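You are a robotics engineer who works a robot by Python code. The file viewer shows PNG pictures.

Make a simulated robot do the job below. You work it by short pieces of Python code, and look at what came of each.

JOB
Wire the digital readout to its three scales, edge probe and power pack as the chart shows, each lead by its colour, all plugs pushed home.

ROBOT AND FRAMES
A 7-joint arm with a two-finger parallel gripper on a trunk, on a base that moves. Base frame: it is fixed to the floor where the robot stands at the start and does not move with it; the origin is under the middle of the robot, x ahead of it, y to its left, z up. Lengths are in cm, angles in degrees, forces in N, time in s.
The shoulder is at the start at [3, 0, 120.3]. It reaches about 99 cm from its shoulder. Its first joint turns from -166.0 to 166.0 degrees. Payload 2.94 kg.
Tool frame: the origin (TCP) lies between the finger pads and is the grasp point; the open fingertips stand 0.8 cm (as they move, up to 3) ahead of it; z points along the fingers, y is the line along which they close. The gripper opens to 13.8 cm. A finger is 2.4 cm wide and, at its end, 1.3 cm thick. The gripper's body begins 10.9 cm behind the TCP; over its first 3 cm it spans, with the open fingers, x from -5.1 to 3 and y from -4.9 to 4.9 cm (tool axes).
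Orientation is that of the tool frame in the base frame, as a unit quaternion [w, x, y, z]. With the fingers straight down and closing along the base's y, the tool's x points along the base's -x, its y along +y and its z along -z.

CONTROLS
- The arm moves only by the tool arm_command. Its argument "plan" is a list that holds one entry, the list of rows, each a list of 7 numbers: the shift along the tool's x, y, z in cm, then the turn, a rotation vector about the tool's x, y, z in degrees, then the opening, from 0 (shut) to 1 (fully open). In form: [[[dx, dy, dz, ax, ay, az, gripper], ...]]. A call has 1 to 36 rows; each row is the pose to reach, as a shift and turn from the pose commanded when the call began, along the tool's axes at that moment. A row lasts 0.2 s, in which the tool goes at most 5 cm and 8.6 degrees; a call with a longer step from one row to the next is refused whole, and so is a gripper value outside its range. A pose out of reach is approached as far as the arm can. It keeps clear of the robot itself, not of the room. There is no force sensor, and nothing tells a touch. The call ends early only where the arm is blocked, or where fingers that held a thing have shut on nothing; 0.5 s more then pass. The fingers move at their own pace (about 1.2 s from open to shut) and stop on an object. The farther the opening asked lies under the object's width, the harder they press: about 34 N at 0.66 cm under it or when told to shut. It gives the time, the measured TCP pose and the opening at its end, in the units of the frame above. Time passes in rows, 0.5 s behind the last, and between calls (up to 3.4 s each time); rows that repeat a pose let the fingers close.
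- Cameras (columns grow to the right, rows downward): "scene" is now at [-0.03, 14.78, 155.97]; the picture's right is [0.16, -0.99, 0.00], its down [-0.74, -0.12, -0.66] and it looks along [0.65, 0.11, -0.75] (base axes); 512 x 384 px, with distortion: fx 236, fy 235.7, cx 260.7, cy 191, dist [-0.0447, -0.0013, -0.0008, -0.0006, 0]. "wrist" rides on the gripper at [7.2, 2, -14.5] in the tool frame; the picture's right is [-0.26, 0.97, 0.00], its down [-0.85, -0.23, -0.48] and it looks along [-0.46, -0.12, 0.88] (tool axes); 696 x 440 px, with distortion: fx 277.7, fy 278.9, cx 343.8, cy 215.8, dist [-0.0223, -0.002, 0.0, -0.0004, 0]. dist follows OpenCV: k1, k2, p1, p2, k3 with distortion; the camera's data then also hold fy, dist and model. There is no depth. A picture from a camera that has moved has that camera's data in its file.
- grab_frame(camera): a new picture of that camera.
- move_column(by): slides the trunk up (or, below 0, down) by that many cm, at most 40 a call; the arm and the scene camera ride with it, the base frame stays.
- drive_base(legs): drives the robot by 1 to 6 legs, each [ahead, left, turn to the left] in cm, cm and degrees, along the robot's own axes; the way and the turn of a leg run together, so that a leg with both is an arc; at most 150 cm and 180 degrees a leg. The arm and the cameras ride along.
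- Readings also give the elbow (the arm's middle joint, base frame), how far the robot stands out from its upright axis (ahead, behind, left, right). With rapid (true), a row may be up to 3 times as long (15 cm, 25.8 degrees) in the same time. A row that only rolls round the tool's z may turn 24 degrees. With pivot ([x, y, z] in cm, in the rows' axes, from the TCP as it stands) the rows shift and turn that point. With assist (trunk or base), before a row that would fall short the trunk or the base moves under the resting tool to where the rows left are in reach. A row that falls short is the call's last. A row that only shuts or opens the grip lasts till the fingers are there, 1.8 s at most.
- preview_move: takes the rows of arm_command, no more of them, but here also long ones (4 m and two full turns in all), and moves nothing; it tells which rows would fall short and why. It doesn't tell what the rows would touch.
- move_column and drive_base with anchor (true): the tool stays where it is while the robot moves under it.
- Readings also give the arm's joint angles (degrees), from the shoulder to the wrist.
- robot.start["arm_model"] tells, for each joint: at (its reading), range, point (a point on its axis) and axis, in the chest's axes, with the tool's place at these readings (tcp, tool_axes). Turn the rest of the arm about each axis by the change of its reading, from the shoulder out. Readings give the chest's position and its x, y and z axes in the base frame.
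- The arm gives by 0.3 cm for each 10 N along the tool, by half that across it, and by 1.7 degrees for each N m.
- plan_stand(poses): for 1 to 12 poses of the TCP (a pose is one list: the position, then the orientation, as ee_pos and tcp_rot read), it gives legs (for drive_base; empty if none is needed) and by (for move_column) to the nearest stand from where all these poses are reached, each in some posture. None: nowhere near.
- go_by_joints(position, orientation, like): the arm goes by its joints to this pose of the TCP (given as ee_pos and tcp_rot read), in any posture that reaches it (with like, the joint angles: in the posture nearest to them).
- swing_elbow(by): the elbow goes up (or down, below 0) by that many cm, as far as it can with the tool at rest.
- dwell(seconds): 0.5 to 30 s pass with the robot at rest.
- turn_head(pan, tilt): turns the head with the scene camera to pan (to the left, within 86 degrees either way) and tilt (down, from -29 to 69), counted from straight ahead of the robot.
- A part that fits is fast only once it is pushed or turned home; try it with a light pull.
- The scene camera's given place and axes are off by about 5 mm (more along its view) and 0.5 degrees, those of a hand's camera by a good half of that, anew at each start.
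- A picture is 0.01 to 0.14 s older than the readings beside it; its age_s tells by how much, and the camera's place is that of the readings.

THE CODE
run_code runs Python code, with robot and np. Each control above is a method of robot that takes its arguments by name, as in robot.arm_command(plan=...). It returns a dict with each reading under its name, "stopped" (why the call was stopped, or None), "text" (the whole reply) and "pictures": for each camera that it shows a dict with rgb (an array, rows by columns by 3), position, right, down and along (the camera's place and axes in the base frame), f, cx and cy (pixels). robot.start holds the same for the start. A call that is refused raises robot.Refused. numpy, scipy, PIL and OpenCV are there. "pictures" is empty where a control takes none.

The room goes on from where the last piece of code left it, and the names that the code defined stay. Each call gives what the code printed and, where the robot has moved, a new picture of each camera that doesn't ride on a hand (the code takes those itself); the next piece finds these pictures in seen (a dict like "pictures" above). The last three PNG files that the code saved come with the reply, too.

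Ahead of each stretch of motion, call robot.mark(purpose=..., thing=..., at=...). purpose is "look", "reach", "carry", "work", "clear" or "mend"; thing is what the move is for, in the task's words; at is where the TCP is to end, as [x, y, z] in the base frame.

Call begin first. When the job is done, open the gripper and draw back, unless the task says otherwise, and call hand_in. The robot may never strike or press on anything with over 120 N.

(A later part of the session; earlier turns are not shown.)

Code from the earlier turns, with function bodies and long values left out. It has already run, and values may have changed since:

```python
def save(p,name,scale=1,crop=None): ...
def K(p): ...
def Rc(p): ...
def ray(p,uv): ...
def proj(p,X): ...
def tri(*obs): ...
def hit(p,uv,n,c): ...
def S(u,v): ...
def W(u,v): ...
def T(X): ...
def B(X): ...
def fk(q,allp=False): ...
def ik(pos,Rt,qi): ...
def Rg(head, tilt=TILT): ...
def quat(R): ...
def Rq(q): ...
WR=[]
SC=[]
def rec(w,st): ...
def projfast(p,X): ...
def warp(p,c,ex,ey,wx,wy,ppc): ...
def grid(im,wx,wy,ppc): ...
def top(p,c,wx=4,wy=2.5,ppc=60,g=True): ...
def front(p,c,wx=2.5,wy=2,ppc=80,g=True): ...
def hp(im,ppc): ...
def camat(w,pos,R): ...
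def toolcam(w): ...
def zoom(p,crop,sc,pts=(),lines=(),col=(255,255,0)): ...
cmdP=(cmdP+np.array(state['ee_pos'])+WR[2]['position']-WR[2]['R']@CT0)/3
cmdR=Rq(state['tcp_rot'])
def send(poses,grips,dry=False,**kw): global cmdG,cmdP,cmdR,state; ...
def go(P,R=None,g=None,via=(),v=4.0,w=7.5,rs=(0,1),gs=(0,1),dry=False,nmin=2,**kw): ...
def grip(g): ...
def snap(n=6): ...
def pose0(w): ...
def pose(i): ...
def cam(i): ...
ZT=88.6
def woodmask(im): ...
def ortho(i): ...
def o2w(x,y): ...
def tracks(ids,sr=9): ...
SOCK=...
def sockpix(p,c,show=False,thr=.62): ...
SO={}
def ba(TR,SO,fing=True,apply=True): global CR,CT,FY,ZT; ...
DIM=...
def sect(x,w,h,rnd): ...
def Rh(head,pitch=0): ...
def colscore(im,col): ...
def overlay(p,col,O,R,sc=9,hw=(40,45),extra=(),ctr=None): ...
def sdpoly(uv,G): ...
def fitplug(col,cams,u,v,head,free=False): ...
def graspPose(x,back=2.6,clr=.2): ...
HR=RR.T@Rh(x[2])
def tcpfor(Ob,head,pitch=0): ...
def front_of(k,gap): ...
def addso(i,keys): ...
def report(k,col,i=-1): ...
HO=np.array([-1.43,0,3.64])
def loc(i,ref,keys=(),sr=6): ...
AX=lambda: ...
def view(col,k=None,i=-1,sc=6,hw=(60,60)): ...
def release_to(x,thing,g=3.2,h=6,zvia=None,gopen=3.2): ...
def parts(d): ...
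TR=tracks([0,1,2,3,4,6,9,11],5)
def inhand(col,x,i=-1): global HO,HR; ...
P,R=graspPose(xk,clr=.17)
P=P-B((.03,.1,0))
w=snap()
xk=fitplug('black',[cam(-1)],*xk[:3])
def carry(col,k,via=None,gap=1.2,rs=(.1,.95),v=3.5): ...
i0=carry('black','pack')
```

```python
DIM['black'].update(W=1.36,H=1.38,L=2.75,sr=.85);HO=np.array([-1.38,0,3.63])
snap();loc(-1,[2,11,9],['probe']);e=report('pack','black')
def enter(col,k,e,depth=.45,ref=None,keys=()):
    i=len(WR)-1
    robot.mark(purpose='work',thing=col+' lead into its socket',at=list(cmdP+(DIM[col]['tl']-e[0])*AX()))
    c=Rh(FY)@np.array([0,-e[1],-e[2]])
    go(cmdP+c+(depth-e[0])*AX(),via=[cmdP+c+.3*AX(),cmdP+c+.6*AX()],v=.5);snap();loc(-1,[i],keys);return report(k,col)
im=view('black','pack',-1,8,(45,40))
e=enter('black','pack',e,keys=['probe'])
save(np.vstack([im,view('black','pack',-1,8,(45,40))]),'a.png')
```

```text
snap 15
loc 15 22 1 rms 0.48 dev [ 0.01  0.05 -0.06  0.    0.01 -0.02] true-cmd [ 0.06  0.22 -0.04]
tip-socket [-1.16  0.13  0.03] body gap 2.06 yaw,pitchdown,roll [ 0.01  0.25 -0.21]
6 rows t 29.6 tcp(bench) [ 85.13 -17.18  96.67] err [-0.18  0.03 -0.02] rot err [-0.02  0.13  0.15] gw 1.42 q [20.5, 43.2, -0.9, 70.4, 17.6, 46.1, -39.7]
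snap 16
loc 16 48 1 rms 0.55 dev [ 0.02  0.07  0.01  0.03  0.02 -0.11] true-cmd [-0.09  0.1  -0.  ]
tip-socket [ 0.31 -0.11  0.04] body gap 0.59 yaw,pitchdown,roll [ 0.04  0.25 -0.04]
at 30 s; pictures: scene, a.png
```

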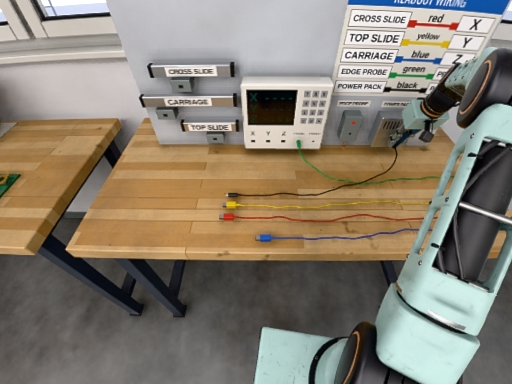

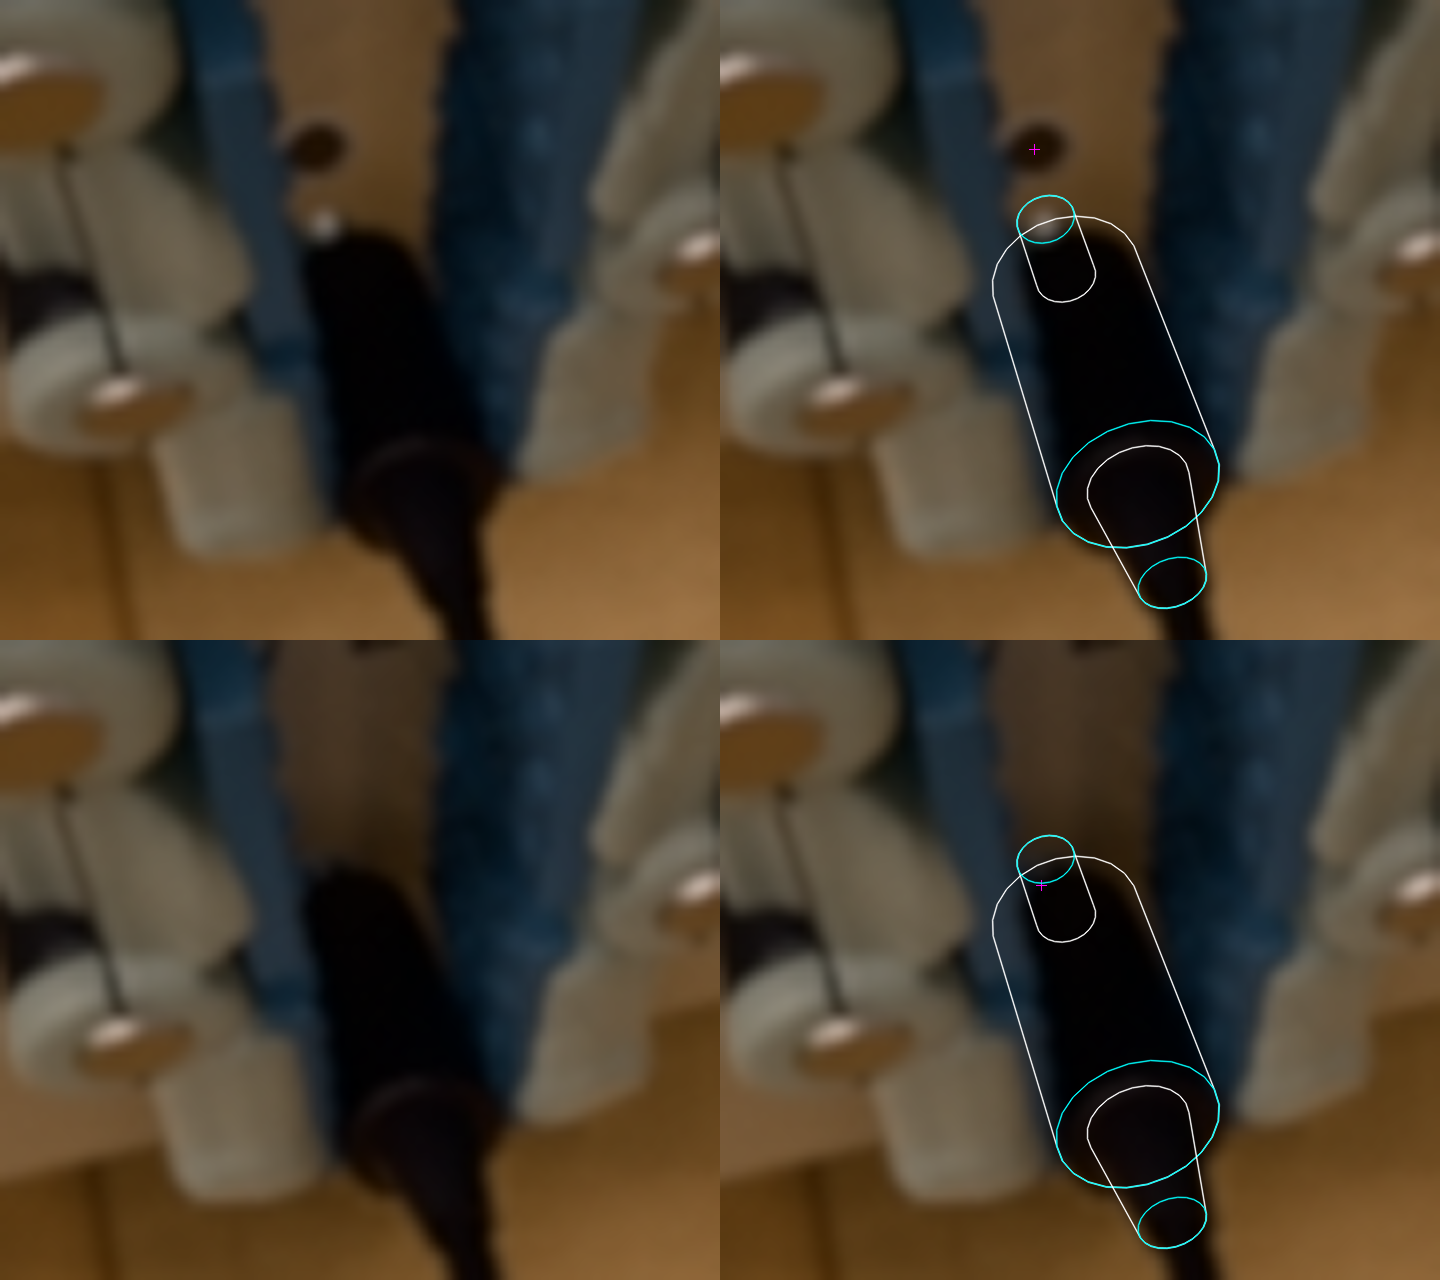

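```python
HO=np.array([-1.31,0,3.64])
def home(col,k,over=.42,keys=(),lat=.6):
    i=len(WR)-1;e=report(k,col);c=Rh(FY)@np.array([0,-e[1],-e[2]])*lat;lag=(pose(i)[0]-cmdP)@AX()
    go(cmdP+c+(DIM[col]['tl']-e[0]+over+lag)*AX(),via=[cmdP+c+.1*AX()],v=.35);snap();loc(-1,[i],keys);return report(k,col)
e=home('black','pack',keys=['probe'])
save(view('black','pack',-1,8,(45,40)),'a.png')
```

```text
tip-socket [ 0.25 -0.11  0.01] body gap 0.65 yaw,pitchdown,roll [ 0.04  0.25 -0.04]
5 rows t 30.9 tcp(bench) [ 85.97 -17.11  96.65] err [-0.32  0.04 -0.04] rot err [0.22 0.58 0.31] gw 1.42 q [20.0, 44.6, -1.2, 67.8, 17.2, 47.6, -38.8]
snap 17
loc 17 54 1 rms 0.52 dev [-0.15 -0.06  0.01 -0.   -0.   -0.09] true-cmd [-0.51  0.01  0.01]
tip-socket [ 0.79 -0.11 -0.02] body gap 0.11 yaw,pitchdown,roll [0.16 0.68 0.21]
at 31 s; pictures: scene, a.png
```

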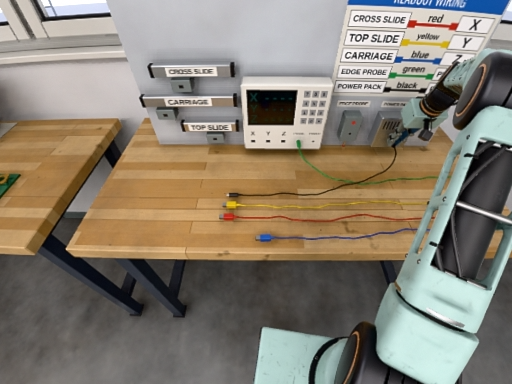

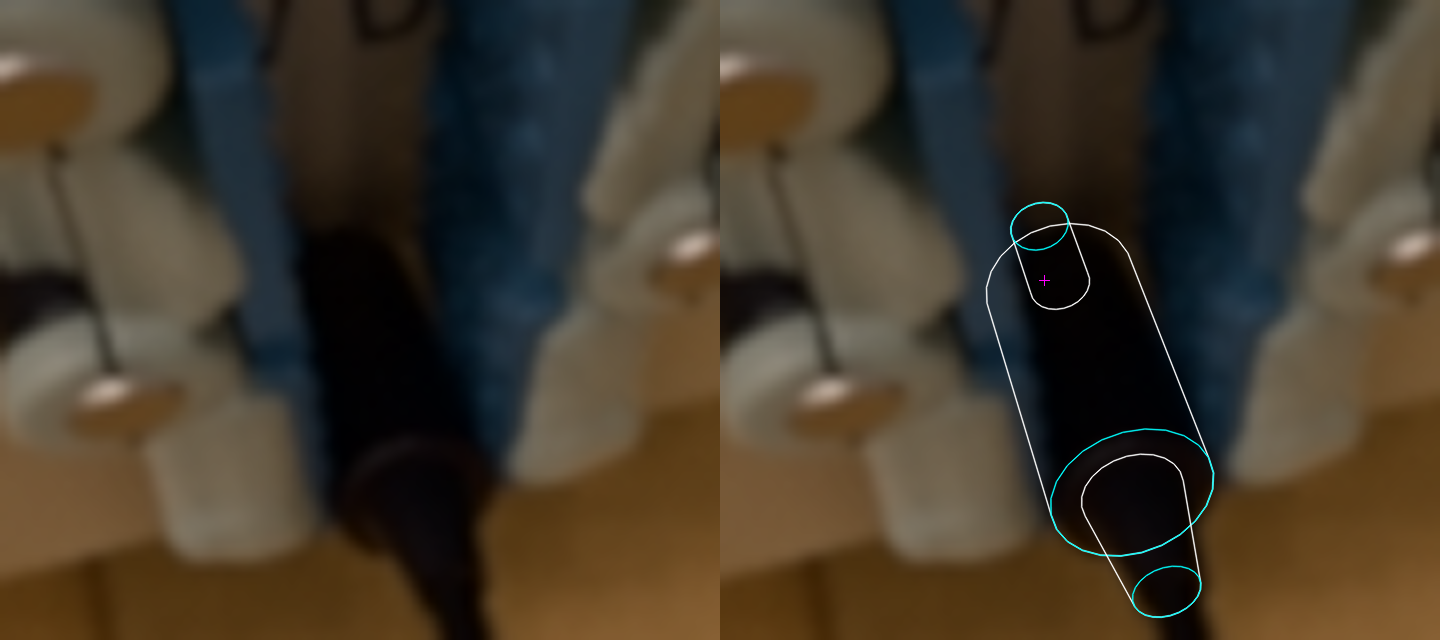

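```python
go(cmdP+.2*AX(),v=.3,nmin=1);snap();loc(-1,[17],['probe']);report('pack','black')
def pull(col,k,keys=(),d=.14):
    i=len(WR)-1;lag=(pose(i)[0]-cmdP)@AX()
    go(cmdP+(lag-d)*AX(),v=.35);snap();loc(-1,[i],keys);return report(k,col)
pull('black','pack',['probe'])
save(view('black','pack',-1,8,(45,40)),'a.png')
xg=fitplug('green',[cam(0),cam(2)],77,-42,-90);print(T(hit(SC[10],(460.5,176),[0,0,1],ZT+.7)),T(hit(SC[2],(460,175.5),[0,0,1],ZT+.7)))
save(np.vstack([np.hstack([top(p,(77,-40,ZT+.7),6,4,55) for p in ps]) for ps in [(cam(0),cam(14)),(SC[2],SC[9])]]),'b.png')
```

```text
2 rows t 31.5 tcp(bench) [ 86.06 -17.06  96.61] err [-0.43  0.09 -0.08] rot err [0.22 0.58 0.31] gw 1.42 q [19.9, 44.9, -1.3, 67.2, 17.1, 47.9, -38.6]
snap 18
loc 18 58 1 rms 0.36 dev [-0.03 -0.04  0.06  0.02  0.01 -0.01] true-cmd [-0.47  0.02 -0.  ]
tip-socket [ 1.03 -0.11 -0.02] body gap -0.13 yaw,pitchdown,roll [0.14 0.65 0.17]
3 rows t 32.2 tcp(bench) [ 86.03 -17.04  96.58] err [ 0.15  0.11 -0.11] rot err [-0.14  0.02  0.13] gw 1.42 q [20.1, 44.0, -1.1, 68.9, 17.4, 46.4, -39.0]
snap 19
loc 19 70 1 rms 0.33 dev [-0.06  0.    0.08  0.06  0.04 -0.04] true-cmd [ 0.1   0.04 -0.03]
tip-socket [ 1.02 -0.11 -0.01] body gap -0.12 yaw,pitchdown,roll [-0.03  0.06 -0.08]
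green fit [ 76.53 -40.8  -86.42] rms 0.141
[ 76.95 -40.49  88.63] [ 77.16 -40.42  88.63]
at 32 s; pictures: scene, a.png, b.png
```

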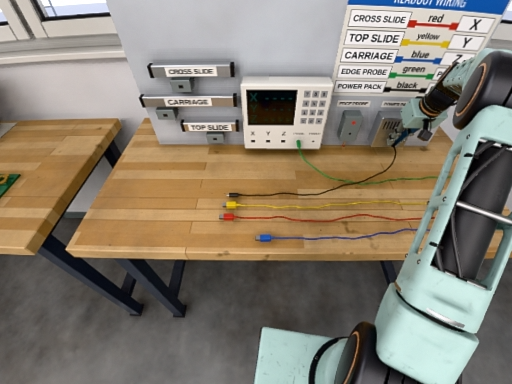

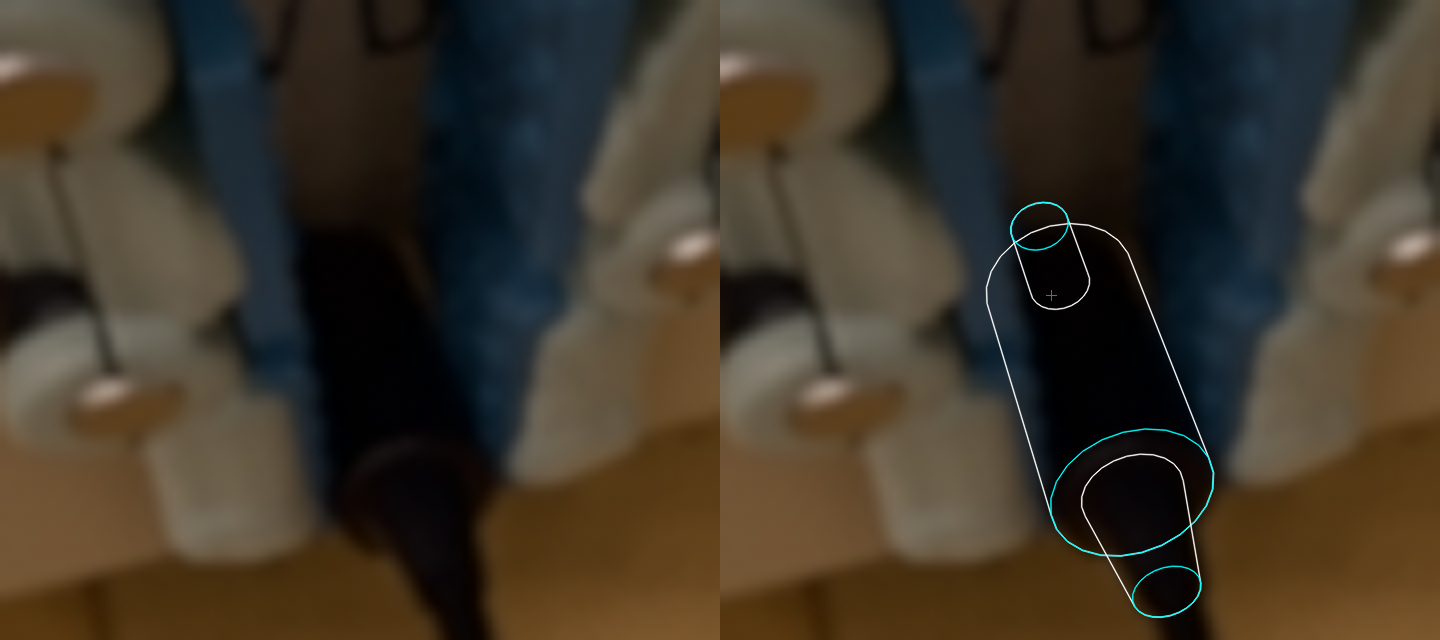

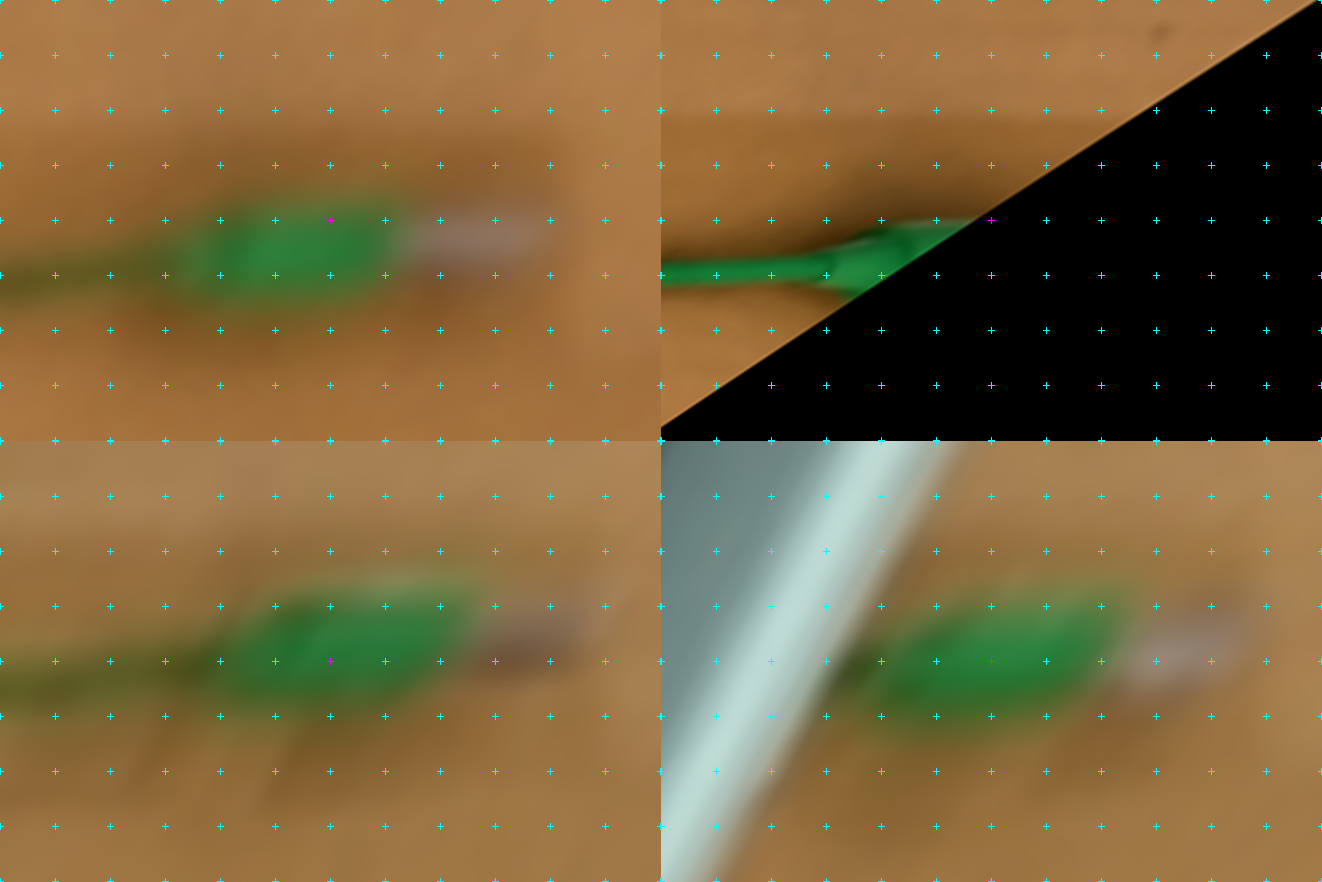

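```python
go(cmdP+(.1+.47+.35)*AX(),v=.35);snap();loc(-1,[19],['probe']);report('pack','black')
def bright(im,g=.5): return (255*(im/255.)**g).astype(np.uint8)
save(bright(np.vstack([view('black','pack',18,8,(45,35)),view('black','pack',-1,8,(45,35))])),'a.png')
```

```text
5 rows t 33.4 tcp(bench) [ 86.11 -17.03  96.58] err [-0.69  0.12 -0.11] rot err [0.26 1.05 0.31] gw 1.42 q [19.7, 45.3, -1.5, 66.5, 16.8, 48.5, -38.1]
snap 20
loc 20 66 1 rms 0.33 dev [ 0.04 -0.07  0.04 -0.02 -0.02  0.  ] true-cmd [-0.74  0.04 -0.02]
tip-socket [ 1.05 -0.09 -0.07] body gap -0.15 yaw,pitchdown,roll [0.15 1.02 0.2 ]
at 33 s; pictures: scene, a.png
```

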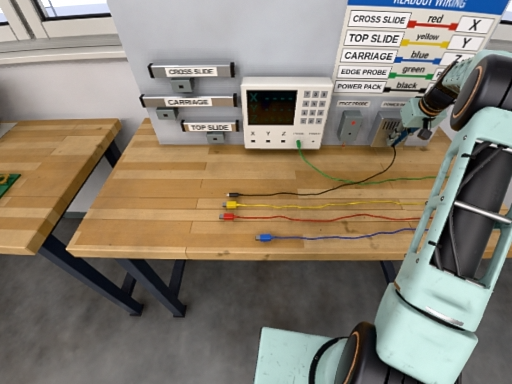

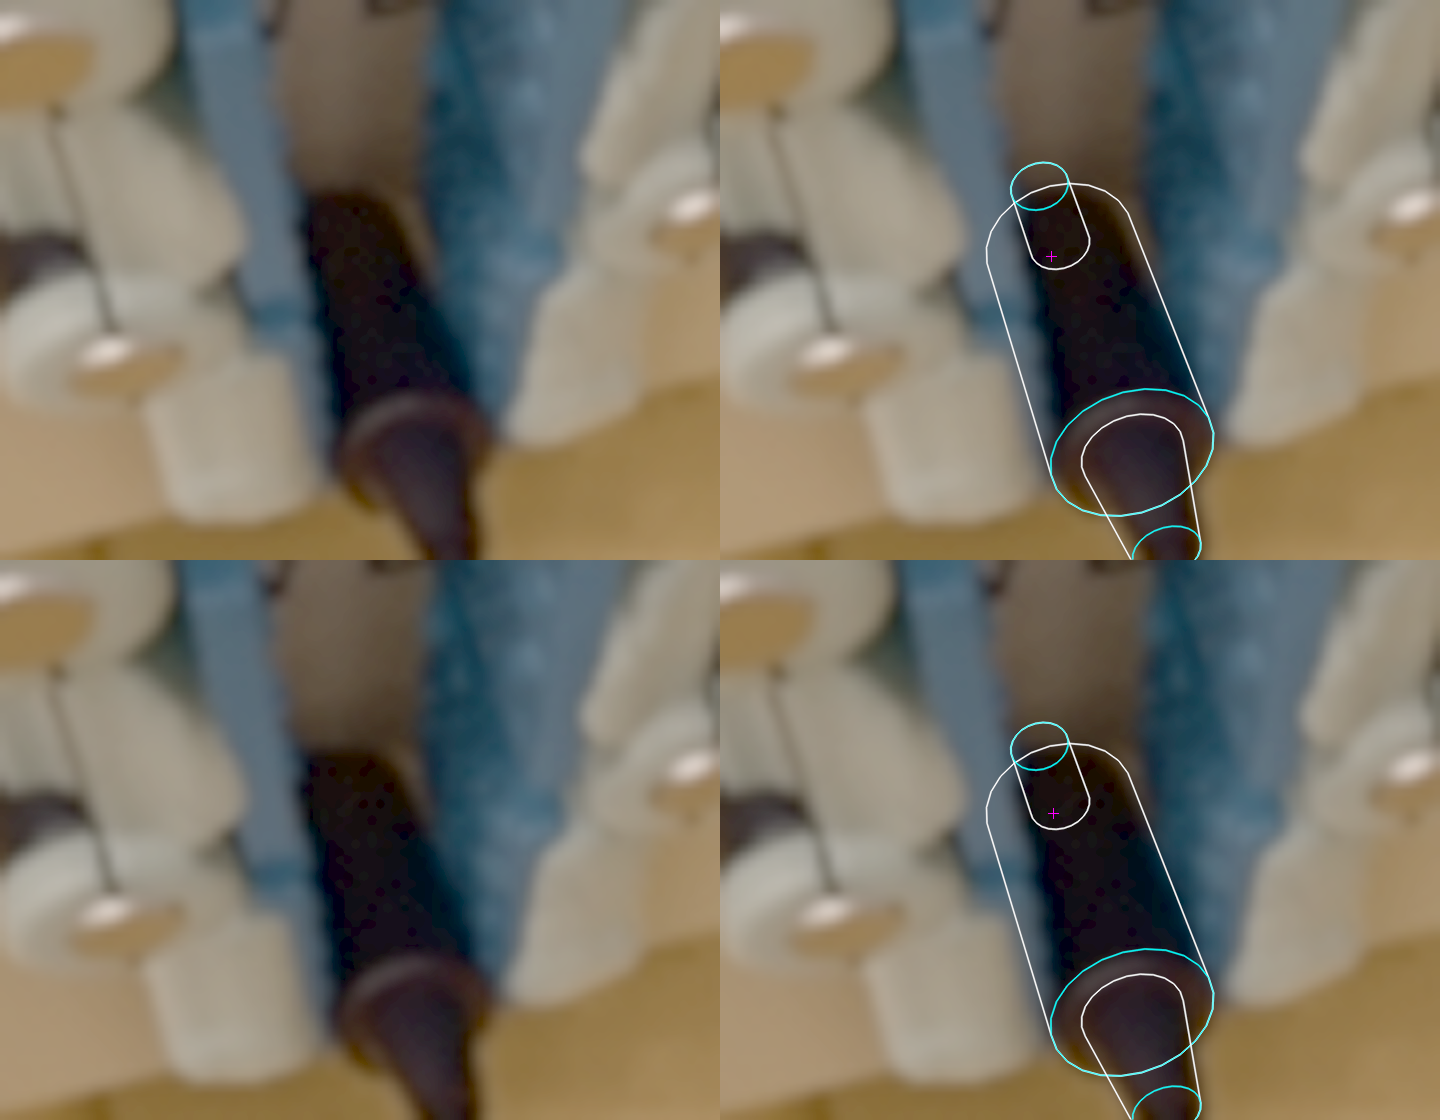

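```python
pull('black','pack',['probe'],d=.1)
xg=np.array([76.55,-41.,-86.])
w=release_to(xg,'green lead',g=3.4);loc(-1,[0,2,14])
xg=fitplug('green',[cam(-1)],*xg[:3])
save(overlay(cam(-1),'green',B((*xg[:2],ZT+.69)),Rh(xg[2]),8,(45,45)),'a.png');save(w['rgb'][::-1,::-1],'b.png',2)
loc(-2,[21],['probe']);save(bright(overlay(cam(-2),'black',B(SOCK['pack']),Rh(FY),8,(45,35))),'c.png')
```

```text
4 rows t 34.4 tcp(bench) [ 86.08 -16.98  96.72] err [0.13 0.17 0.03] rot err [-0.01  0.24  0.16] gw 1.42 q [20.0, 44.3, -1.1, 68.4, 17.2, 46.8, -38.8]
snap 21
loc 21 63 1 rms 0.3 dev [-0.04 -0.1  -0.03 -0.01 -0.01  0.01] true-cmd [ 0.07  0.06 -0.07]
tip-socket [ 1.05 -0.08 -0.07] body gap -0.15 yaw,pitchdown,roll [ 0.02  0.27 -0.03]
1 rows t 35.2 tcp(bench) [ 86.04 -17.04  96.68] err [ 0.09  0.1  -0.01] rot err [-0.01  0.24  0.16] gw 3.16 q [20.0, 44.2, -1.1, 68.3, 17.2, 46.9, -38.8]
snap 22
16 rows t 38.9 tcp(bench) [ 76.49 -38.19  97.27] err [ 0.13  0.03 -0.1 ] rot err [-0.07  0.01  0.14] gw 3.48 q [15.6, 60.4, -33.7, 43.3, 11.8, 63.3, 44.1]
snap 23
loc 23 6 0 rms 0.24 dev [-0.02 -0.04  0.   -0.    0.   -0.  ] true-cmd [ 0.06  0.05 -0.2 ]
green fit [ 76.32 -40.68 -87.73] rms 0.041
loc 22 68 1 rms 0.32 dev [ 0.01 -0.04  0.06 -0.02  0.01 -0.04] true-cmd [0.08 0.05 0.05]
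at 39 s; pictures: scene, a.png, b.png, c.png
```

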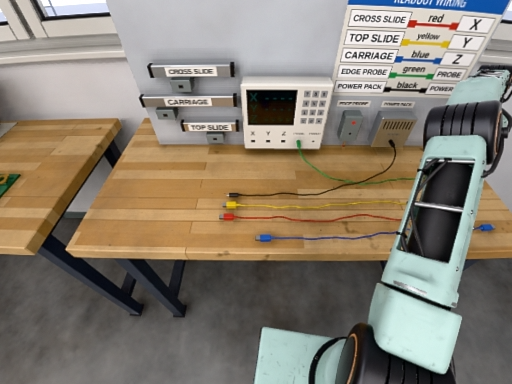

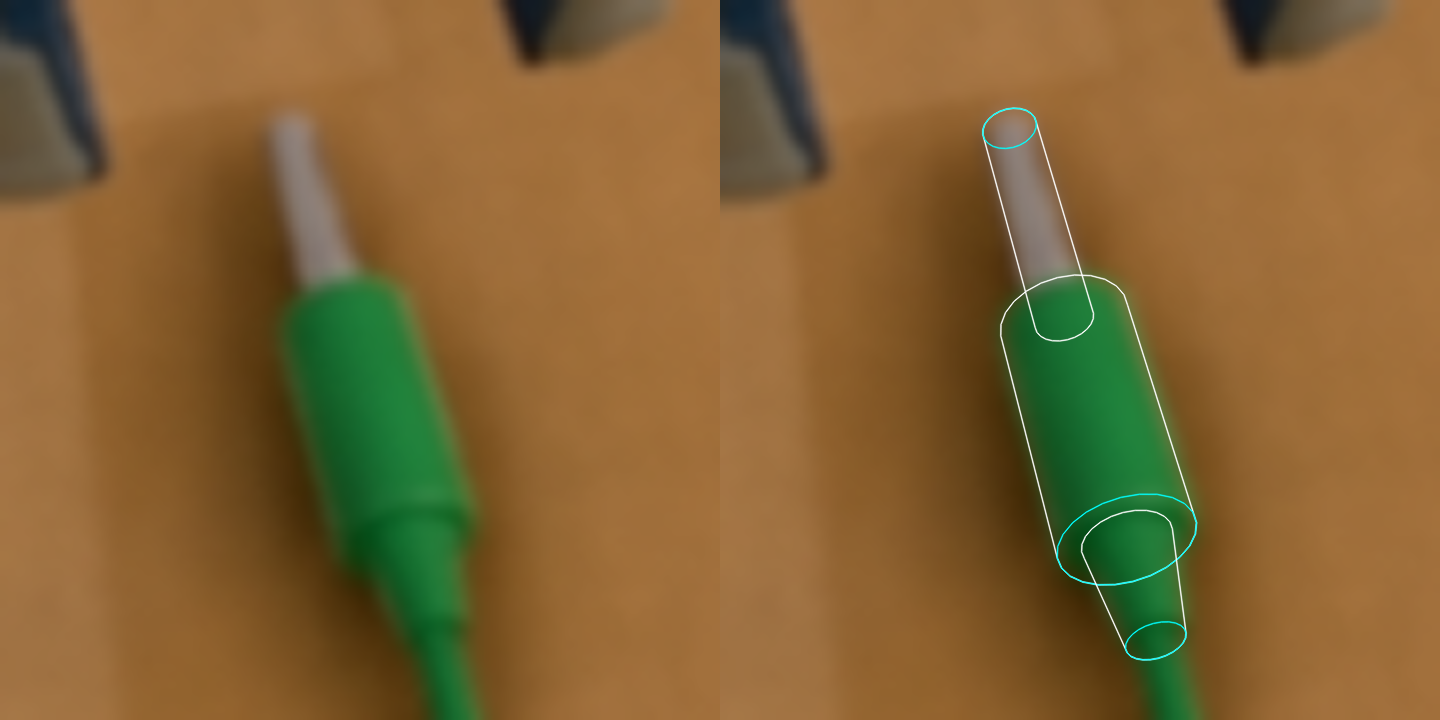

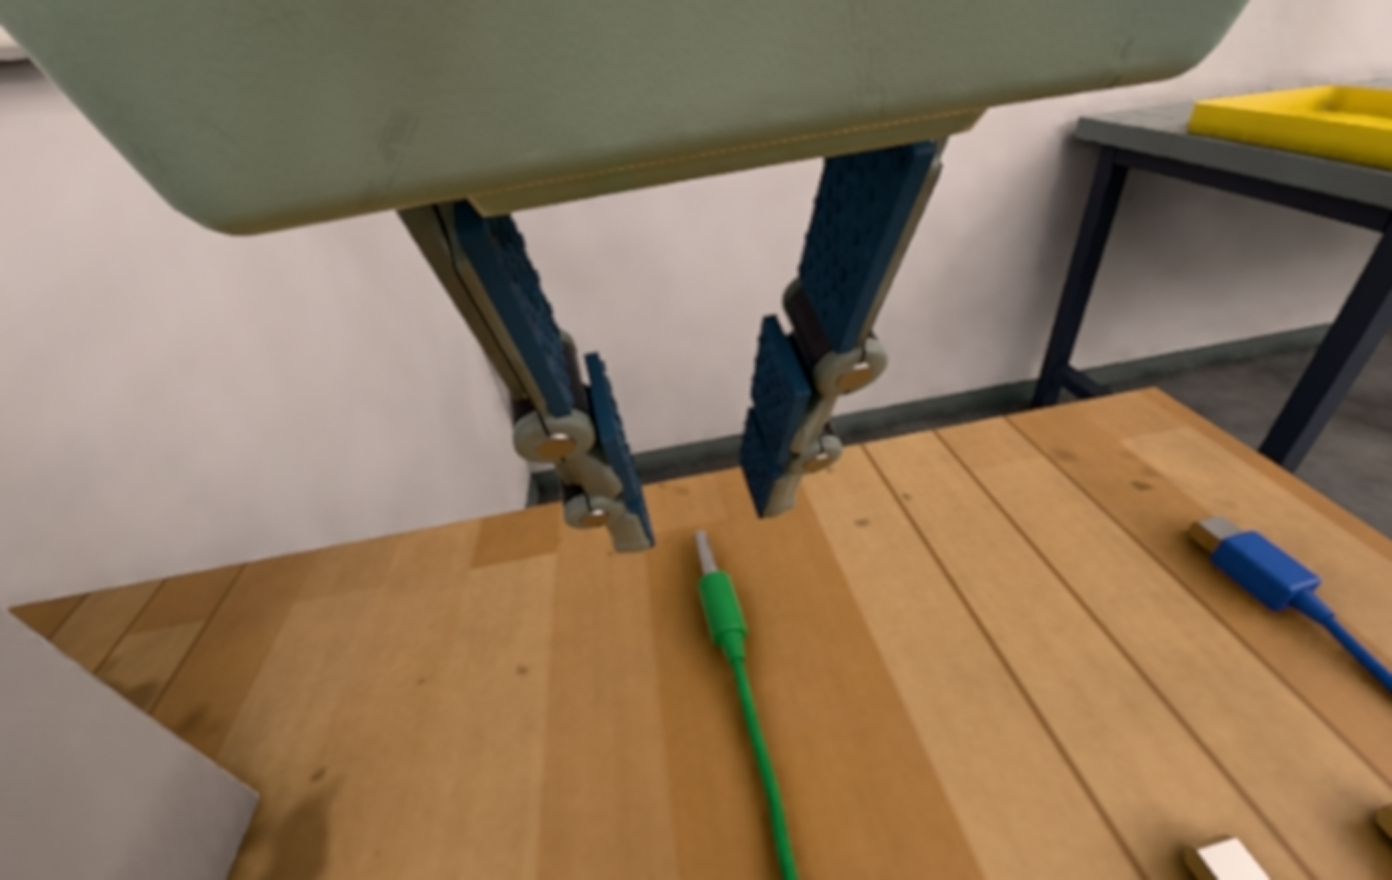

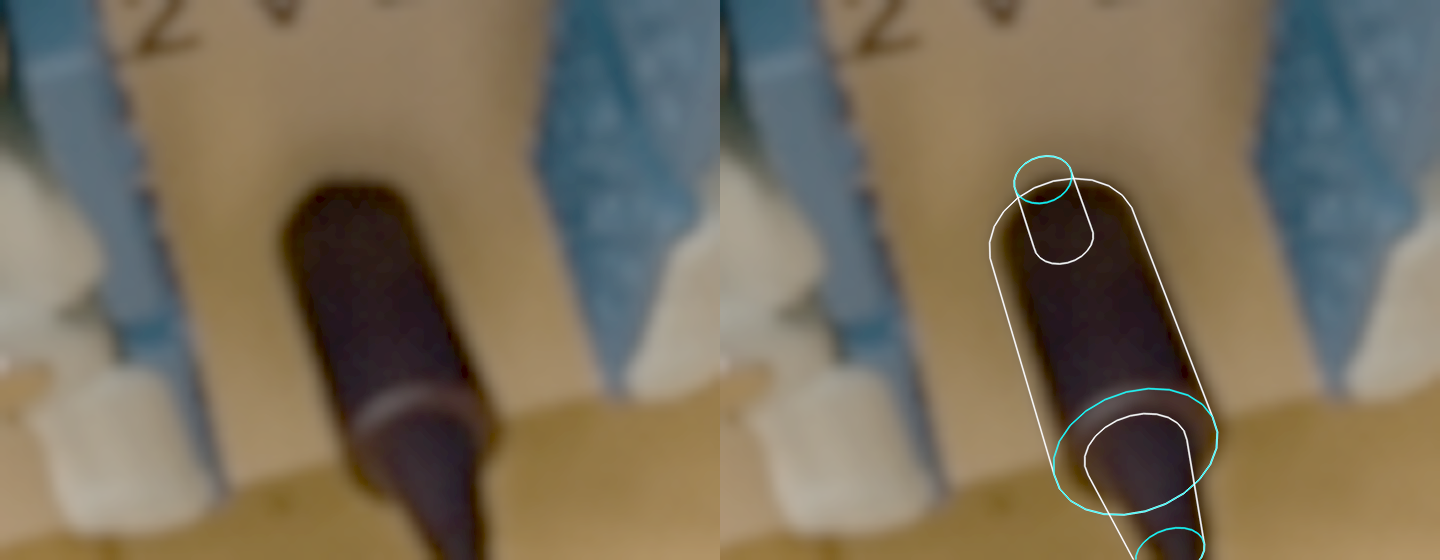

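```python
def descend(col,x,clr=.2,back=2.6,off=(0,0,0),keys=(),g=None):
    i=len(WR)-1;P,R=graspPose(x,back,clr);P=P-B((.04,.08,0))+B(off);go(P,R,g,v=2.5,via=[np.r_[P[:2],cmdP[2]-2]],rs=(0,.7));snap();loc(-1,[i],keys)
    x=fitplug(col,[cam(-1)],*x[:3]);inhand(col,x)
    save(bright(overlay(cam(-1),col,B((*x[:2],ZT+DIM[col]['H']/2)),Rh(x[2]),7,(50,45)),.7),'a.png');return x
xg=descend('green',xg,clr=.3)
print(fitplug('green',[cam(-2),cam(-1)],*xg[:3],True))
```

```text
4 rows t 40.0 tcp(bench) [ 76.18 -37.82  91.36] err [ 0.02  0.15 -0.11] rot err [-0.04  0.15  0.26] gw 3.48 q [14.1, 63.1, -33.6, 48.4, 12.0, 56.8, 46.8]
snap 24
loc 24 20 0 rms 0.49 dev [ 0.02 -0.09  0.06 -0.    0.03  0.04] true-cmd [ 0.05  0.09 -0.1 ]
green fit [ 76.32 -40.64 -87.93] rms 0.115
plug in tool [-1.34 -0.01  3.66] [-0.91 -0.01  0.42] yaw off -0.4 corner h 0.2
green fit [ 76.31 -40.66 -87.96   2.77   1.38   1.38] rms 0.089
[ 76.31 -40.66 -87.96   2.77   1.38   1.38]
at 40 s; pictures: scene, a.png
```

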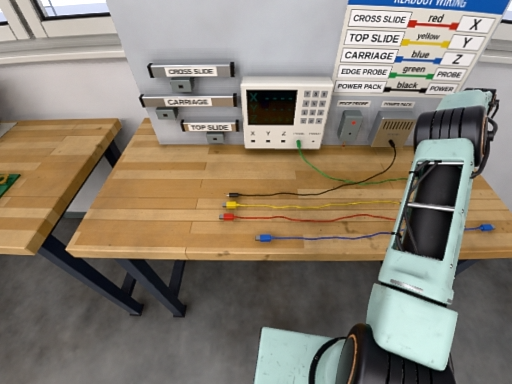

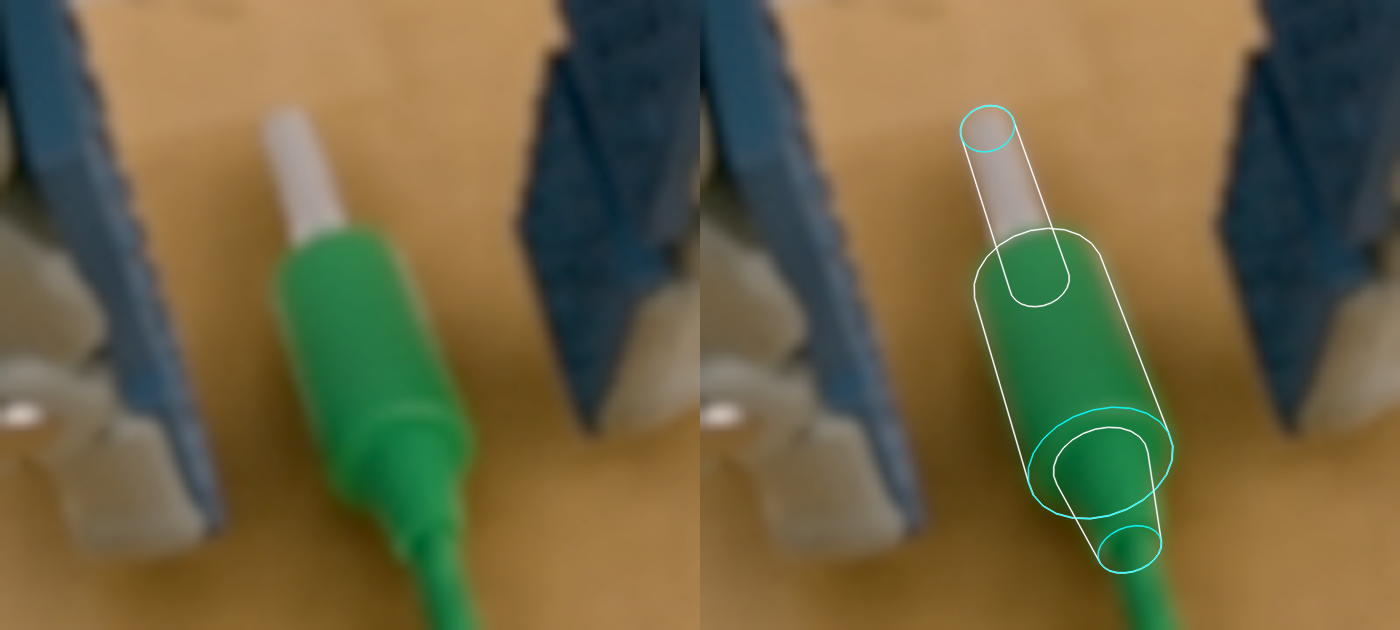

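```python
i0=carry('green','probe',via=[(77,-28,103),(78,-13,103)],rs=(.08,.75));loc(-1,[6,9,14],['POWER']);e=report('probe','green')
save(np.vstack([view('green',None,i0,8,(45,40)),view('green','probe',-1,6,(60,60))]),'a.png');save(WR[-1]['rgb'][::-1,::-1],'b.png',2)
save(overlay(cam(-1),'green',B(SOCK['PROBE']),Rh(FY),12,(30,30)),'c.png')
```

```text
1 rows t 40.7 tcp(bench) [ 76.2  -37.79  91.38] err [ 0.03  0.17 -0.09] rot err [-0.04  0.15  0.26] gw 1.41 q [14.1, 63.1, -33.6, 48.4, 12.0, 56.8, 46.8]
snap 25
20 rows t 45.2 tcp(bench) [82.14 -1.84 99.18] err [-0.17  0.21 -0.01] rot err [ 0.01  0.08 -0.07] gw 1.41 q [6.6, 27.6, -1.9, 92.9, 13.4, 36.3, -25.7]
snap 26
loc 26 55 1 rms 0.48 dev [ 0.08  0.03 -0.05  0.04  0.01 -0.03] true-cmd [-0.02  0.12 -0.08]
tip-socket [-1.23  0.02 -0.09] body gap 4.13 yaw,pitchdown,roll [-0.24  0.15  0.08]
at 45 s; pictures: scene, a.png, b.png, c.png
```

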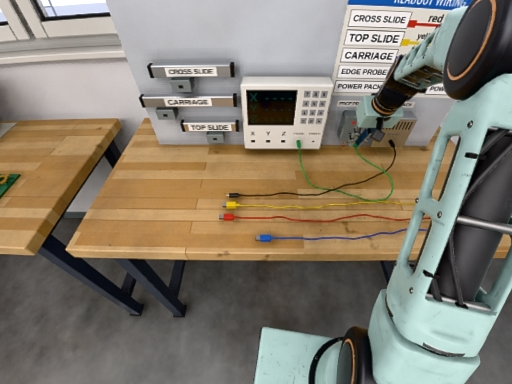

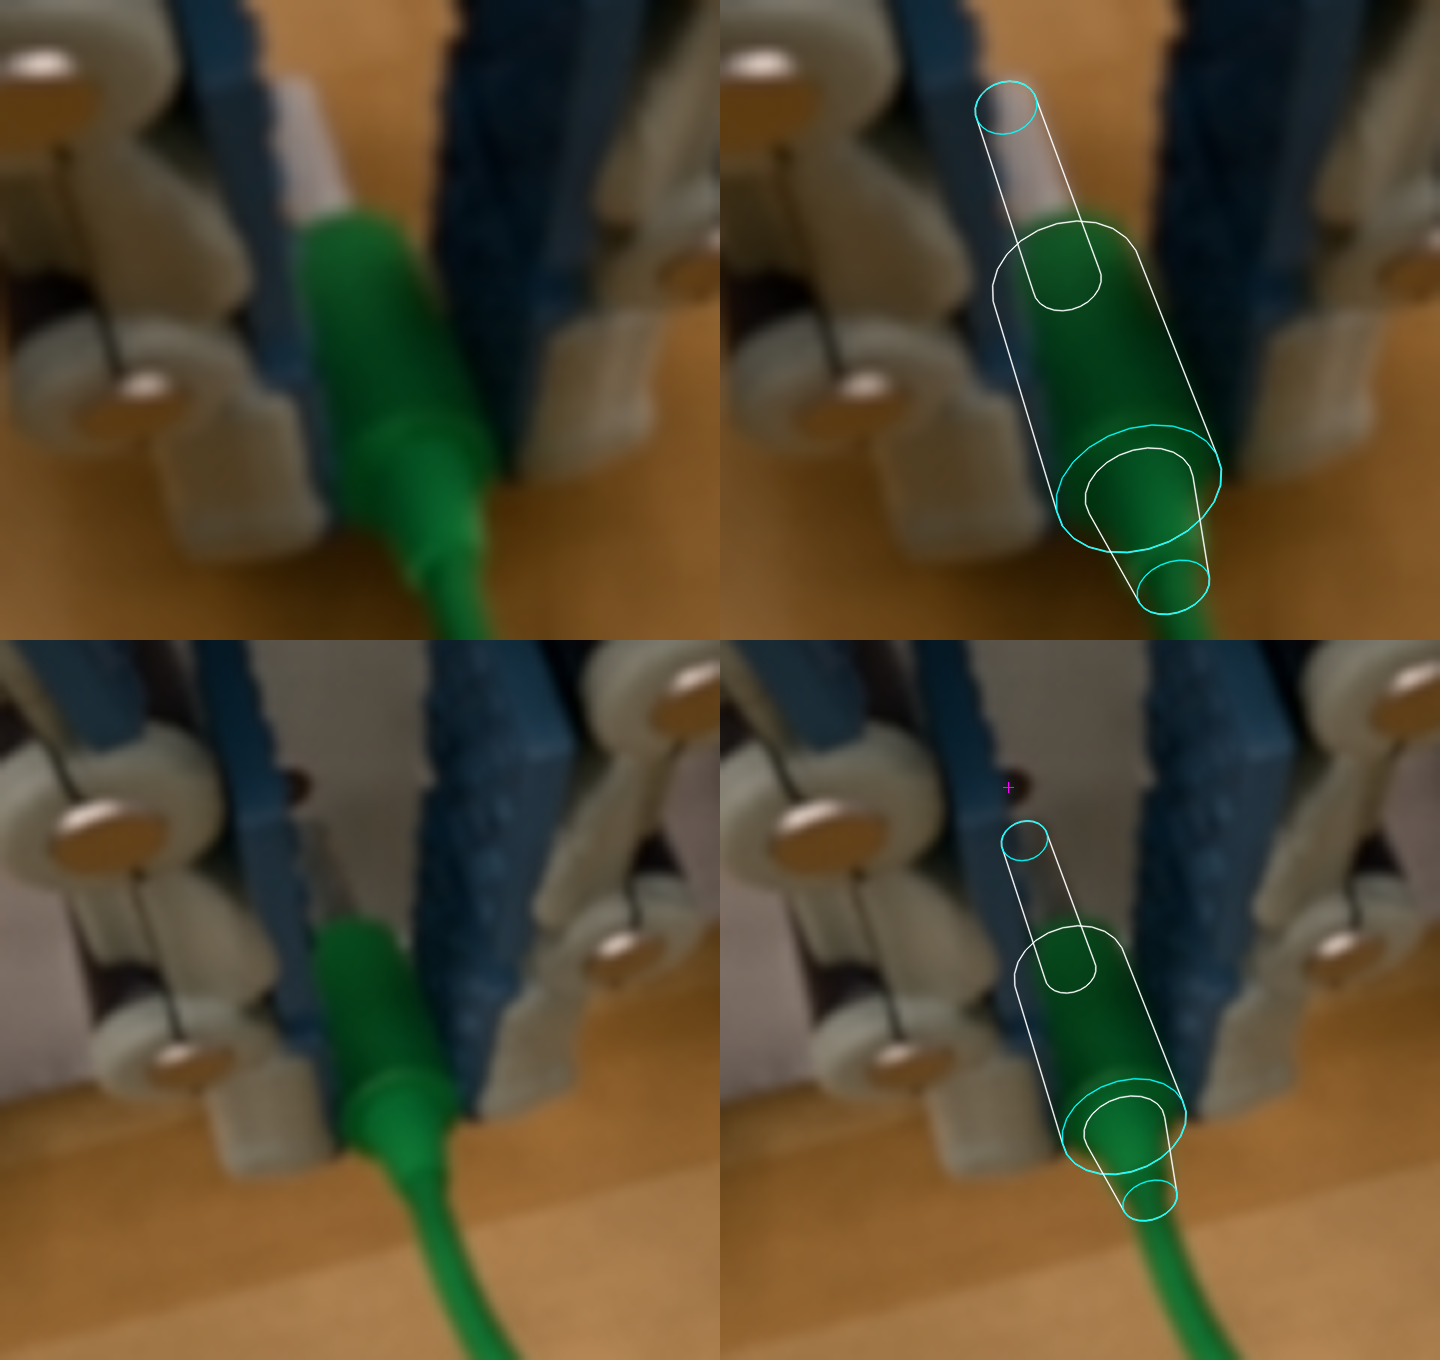

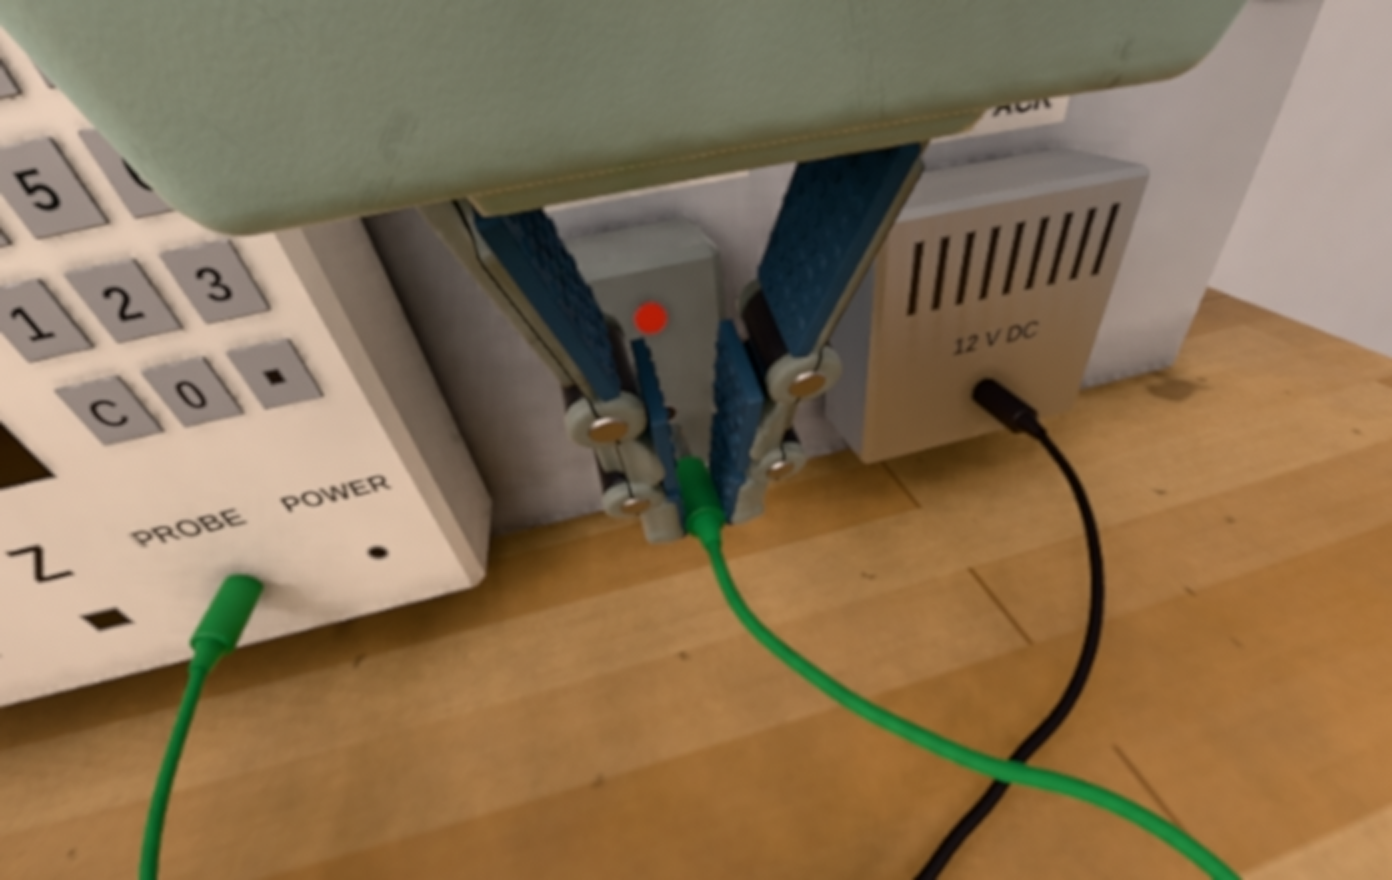

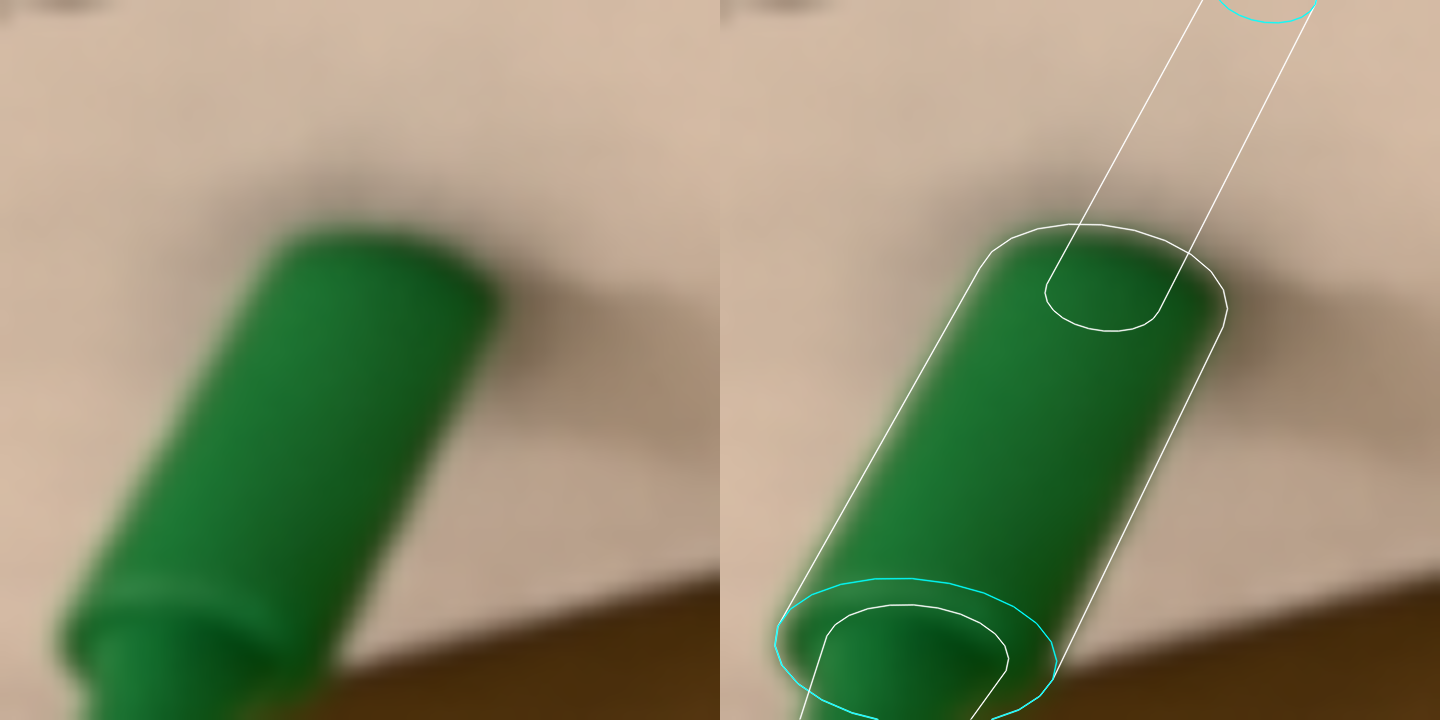

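```python
HO=np.array([-1.40,0,3.62]);e=report('probe','green')
e=enter('green','probe',e,depth=.6,keys=['POWER'])
if e[0]>.35:
    home('green','probe',over=.72,keys=['POWER'],lat=.3)
save(bright(view('green','probe',-1,8,(45,40)),.7),'a.png')
```

```text
tip-socket [-1.19  0.02 -0.03] body gap 4.09 yaw,pitchdown,roll [-0.24  0.15  0.08]
6 rows t 46.6 tcp(bench) [84.18 -1.92 99.09] err [ 0.07  0.16 -0.13] rot err [ 0.26 -0.07  0.34] gw 1.41 q [6.3, 30.3, -1.9, 88.7, 13.2, 37.7, -25.1]
snap 27
loc 27 53 1 rms 0.54 dev [-0.17 -0.    0.02  0.04  0.03 -0.13] true-cmd [-0.06  0.1  -0.07]
tip-socket [0.56 0.01 0.03] body gap 2.34 yaw,pitchdown,roll [ 0.01 -0.01  0.24]
tip-socket [0.56 0.01 0.03] body gap 2.34 yaw,pitchdown,roll [ 0.01 -0.01  0.24]
12 rows t 49.1 tcp(bench) [86.35 -2.06 99.27] err [-0.75  0.05  0.06] rot err [0.39 0.86 0.12] gw 1.41 q [5.2, 34.3, -2.5, 81.7, 12.2, 41.4, -23.1]
snap 28
loc 28 44 1 rms 0.44 dev [ 0.01  0.05 -0.06  0.04 -0.01 -0.  ] true-cmd [-0.66  0.1  -0.07]
tip-socket [ 2.92  0.   -0.08] body gap -0.02 yaw,pitchdown,roll [0.06 0.88 0.31]
at 49 s; pictures: scene, a.png
```

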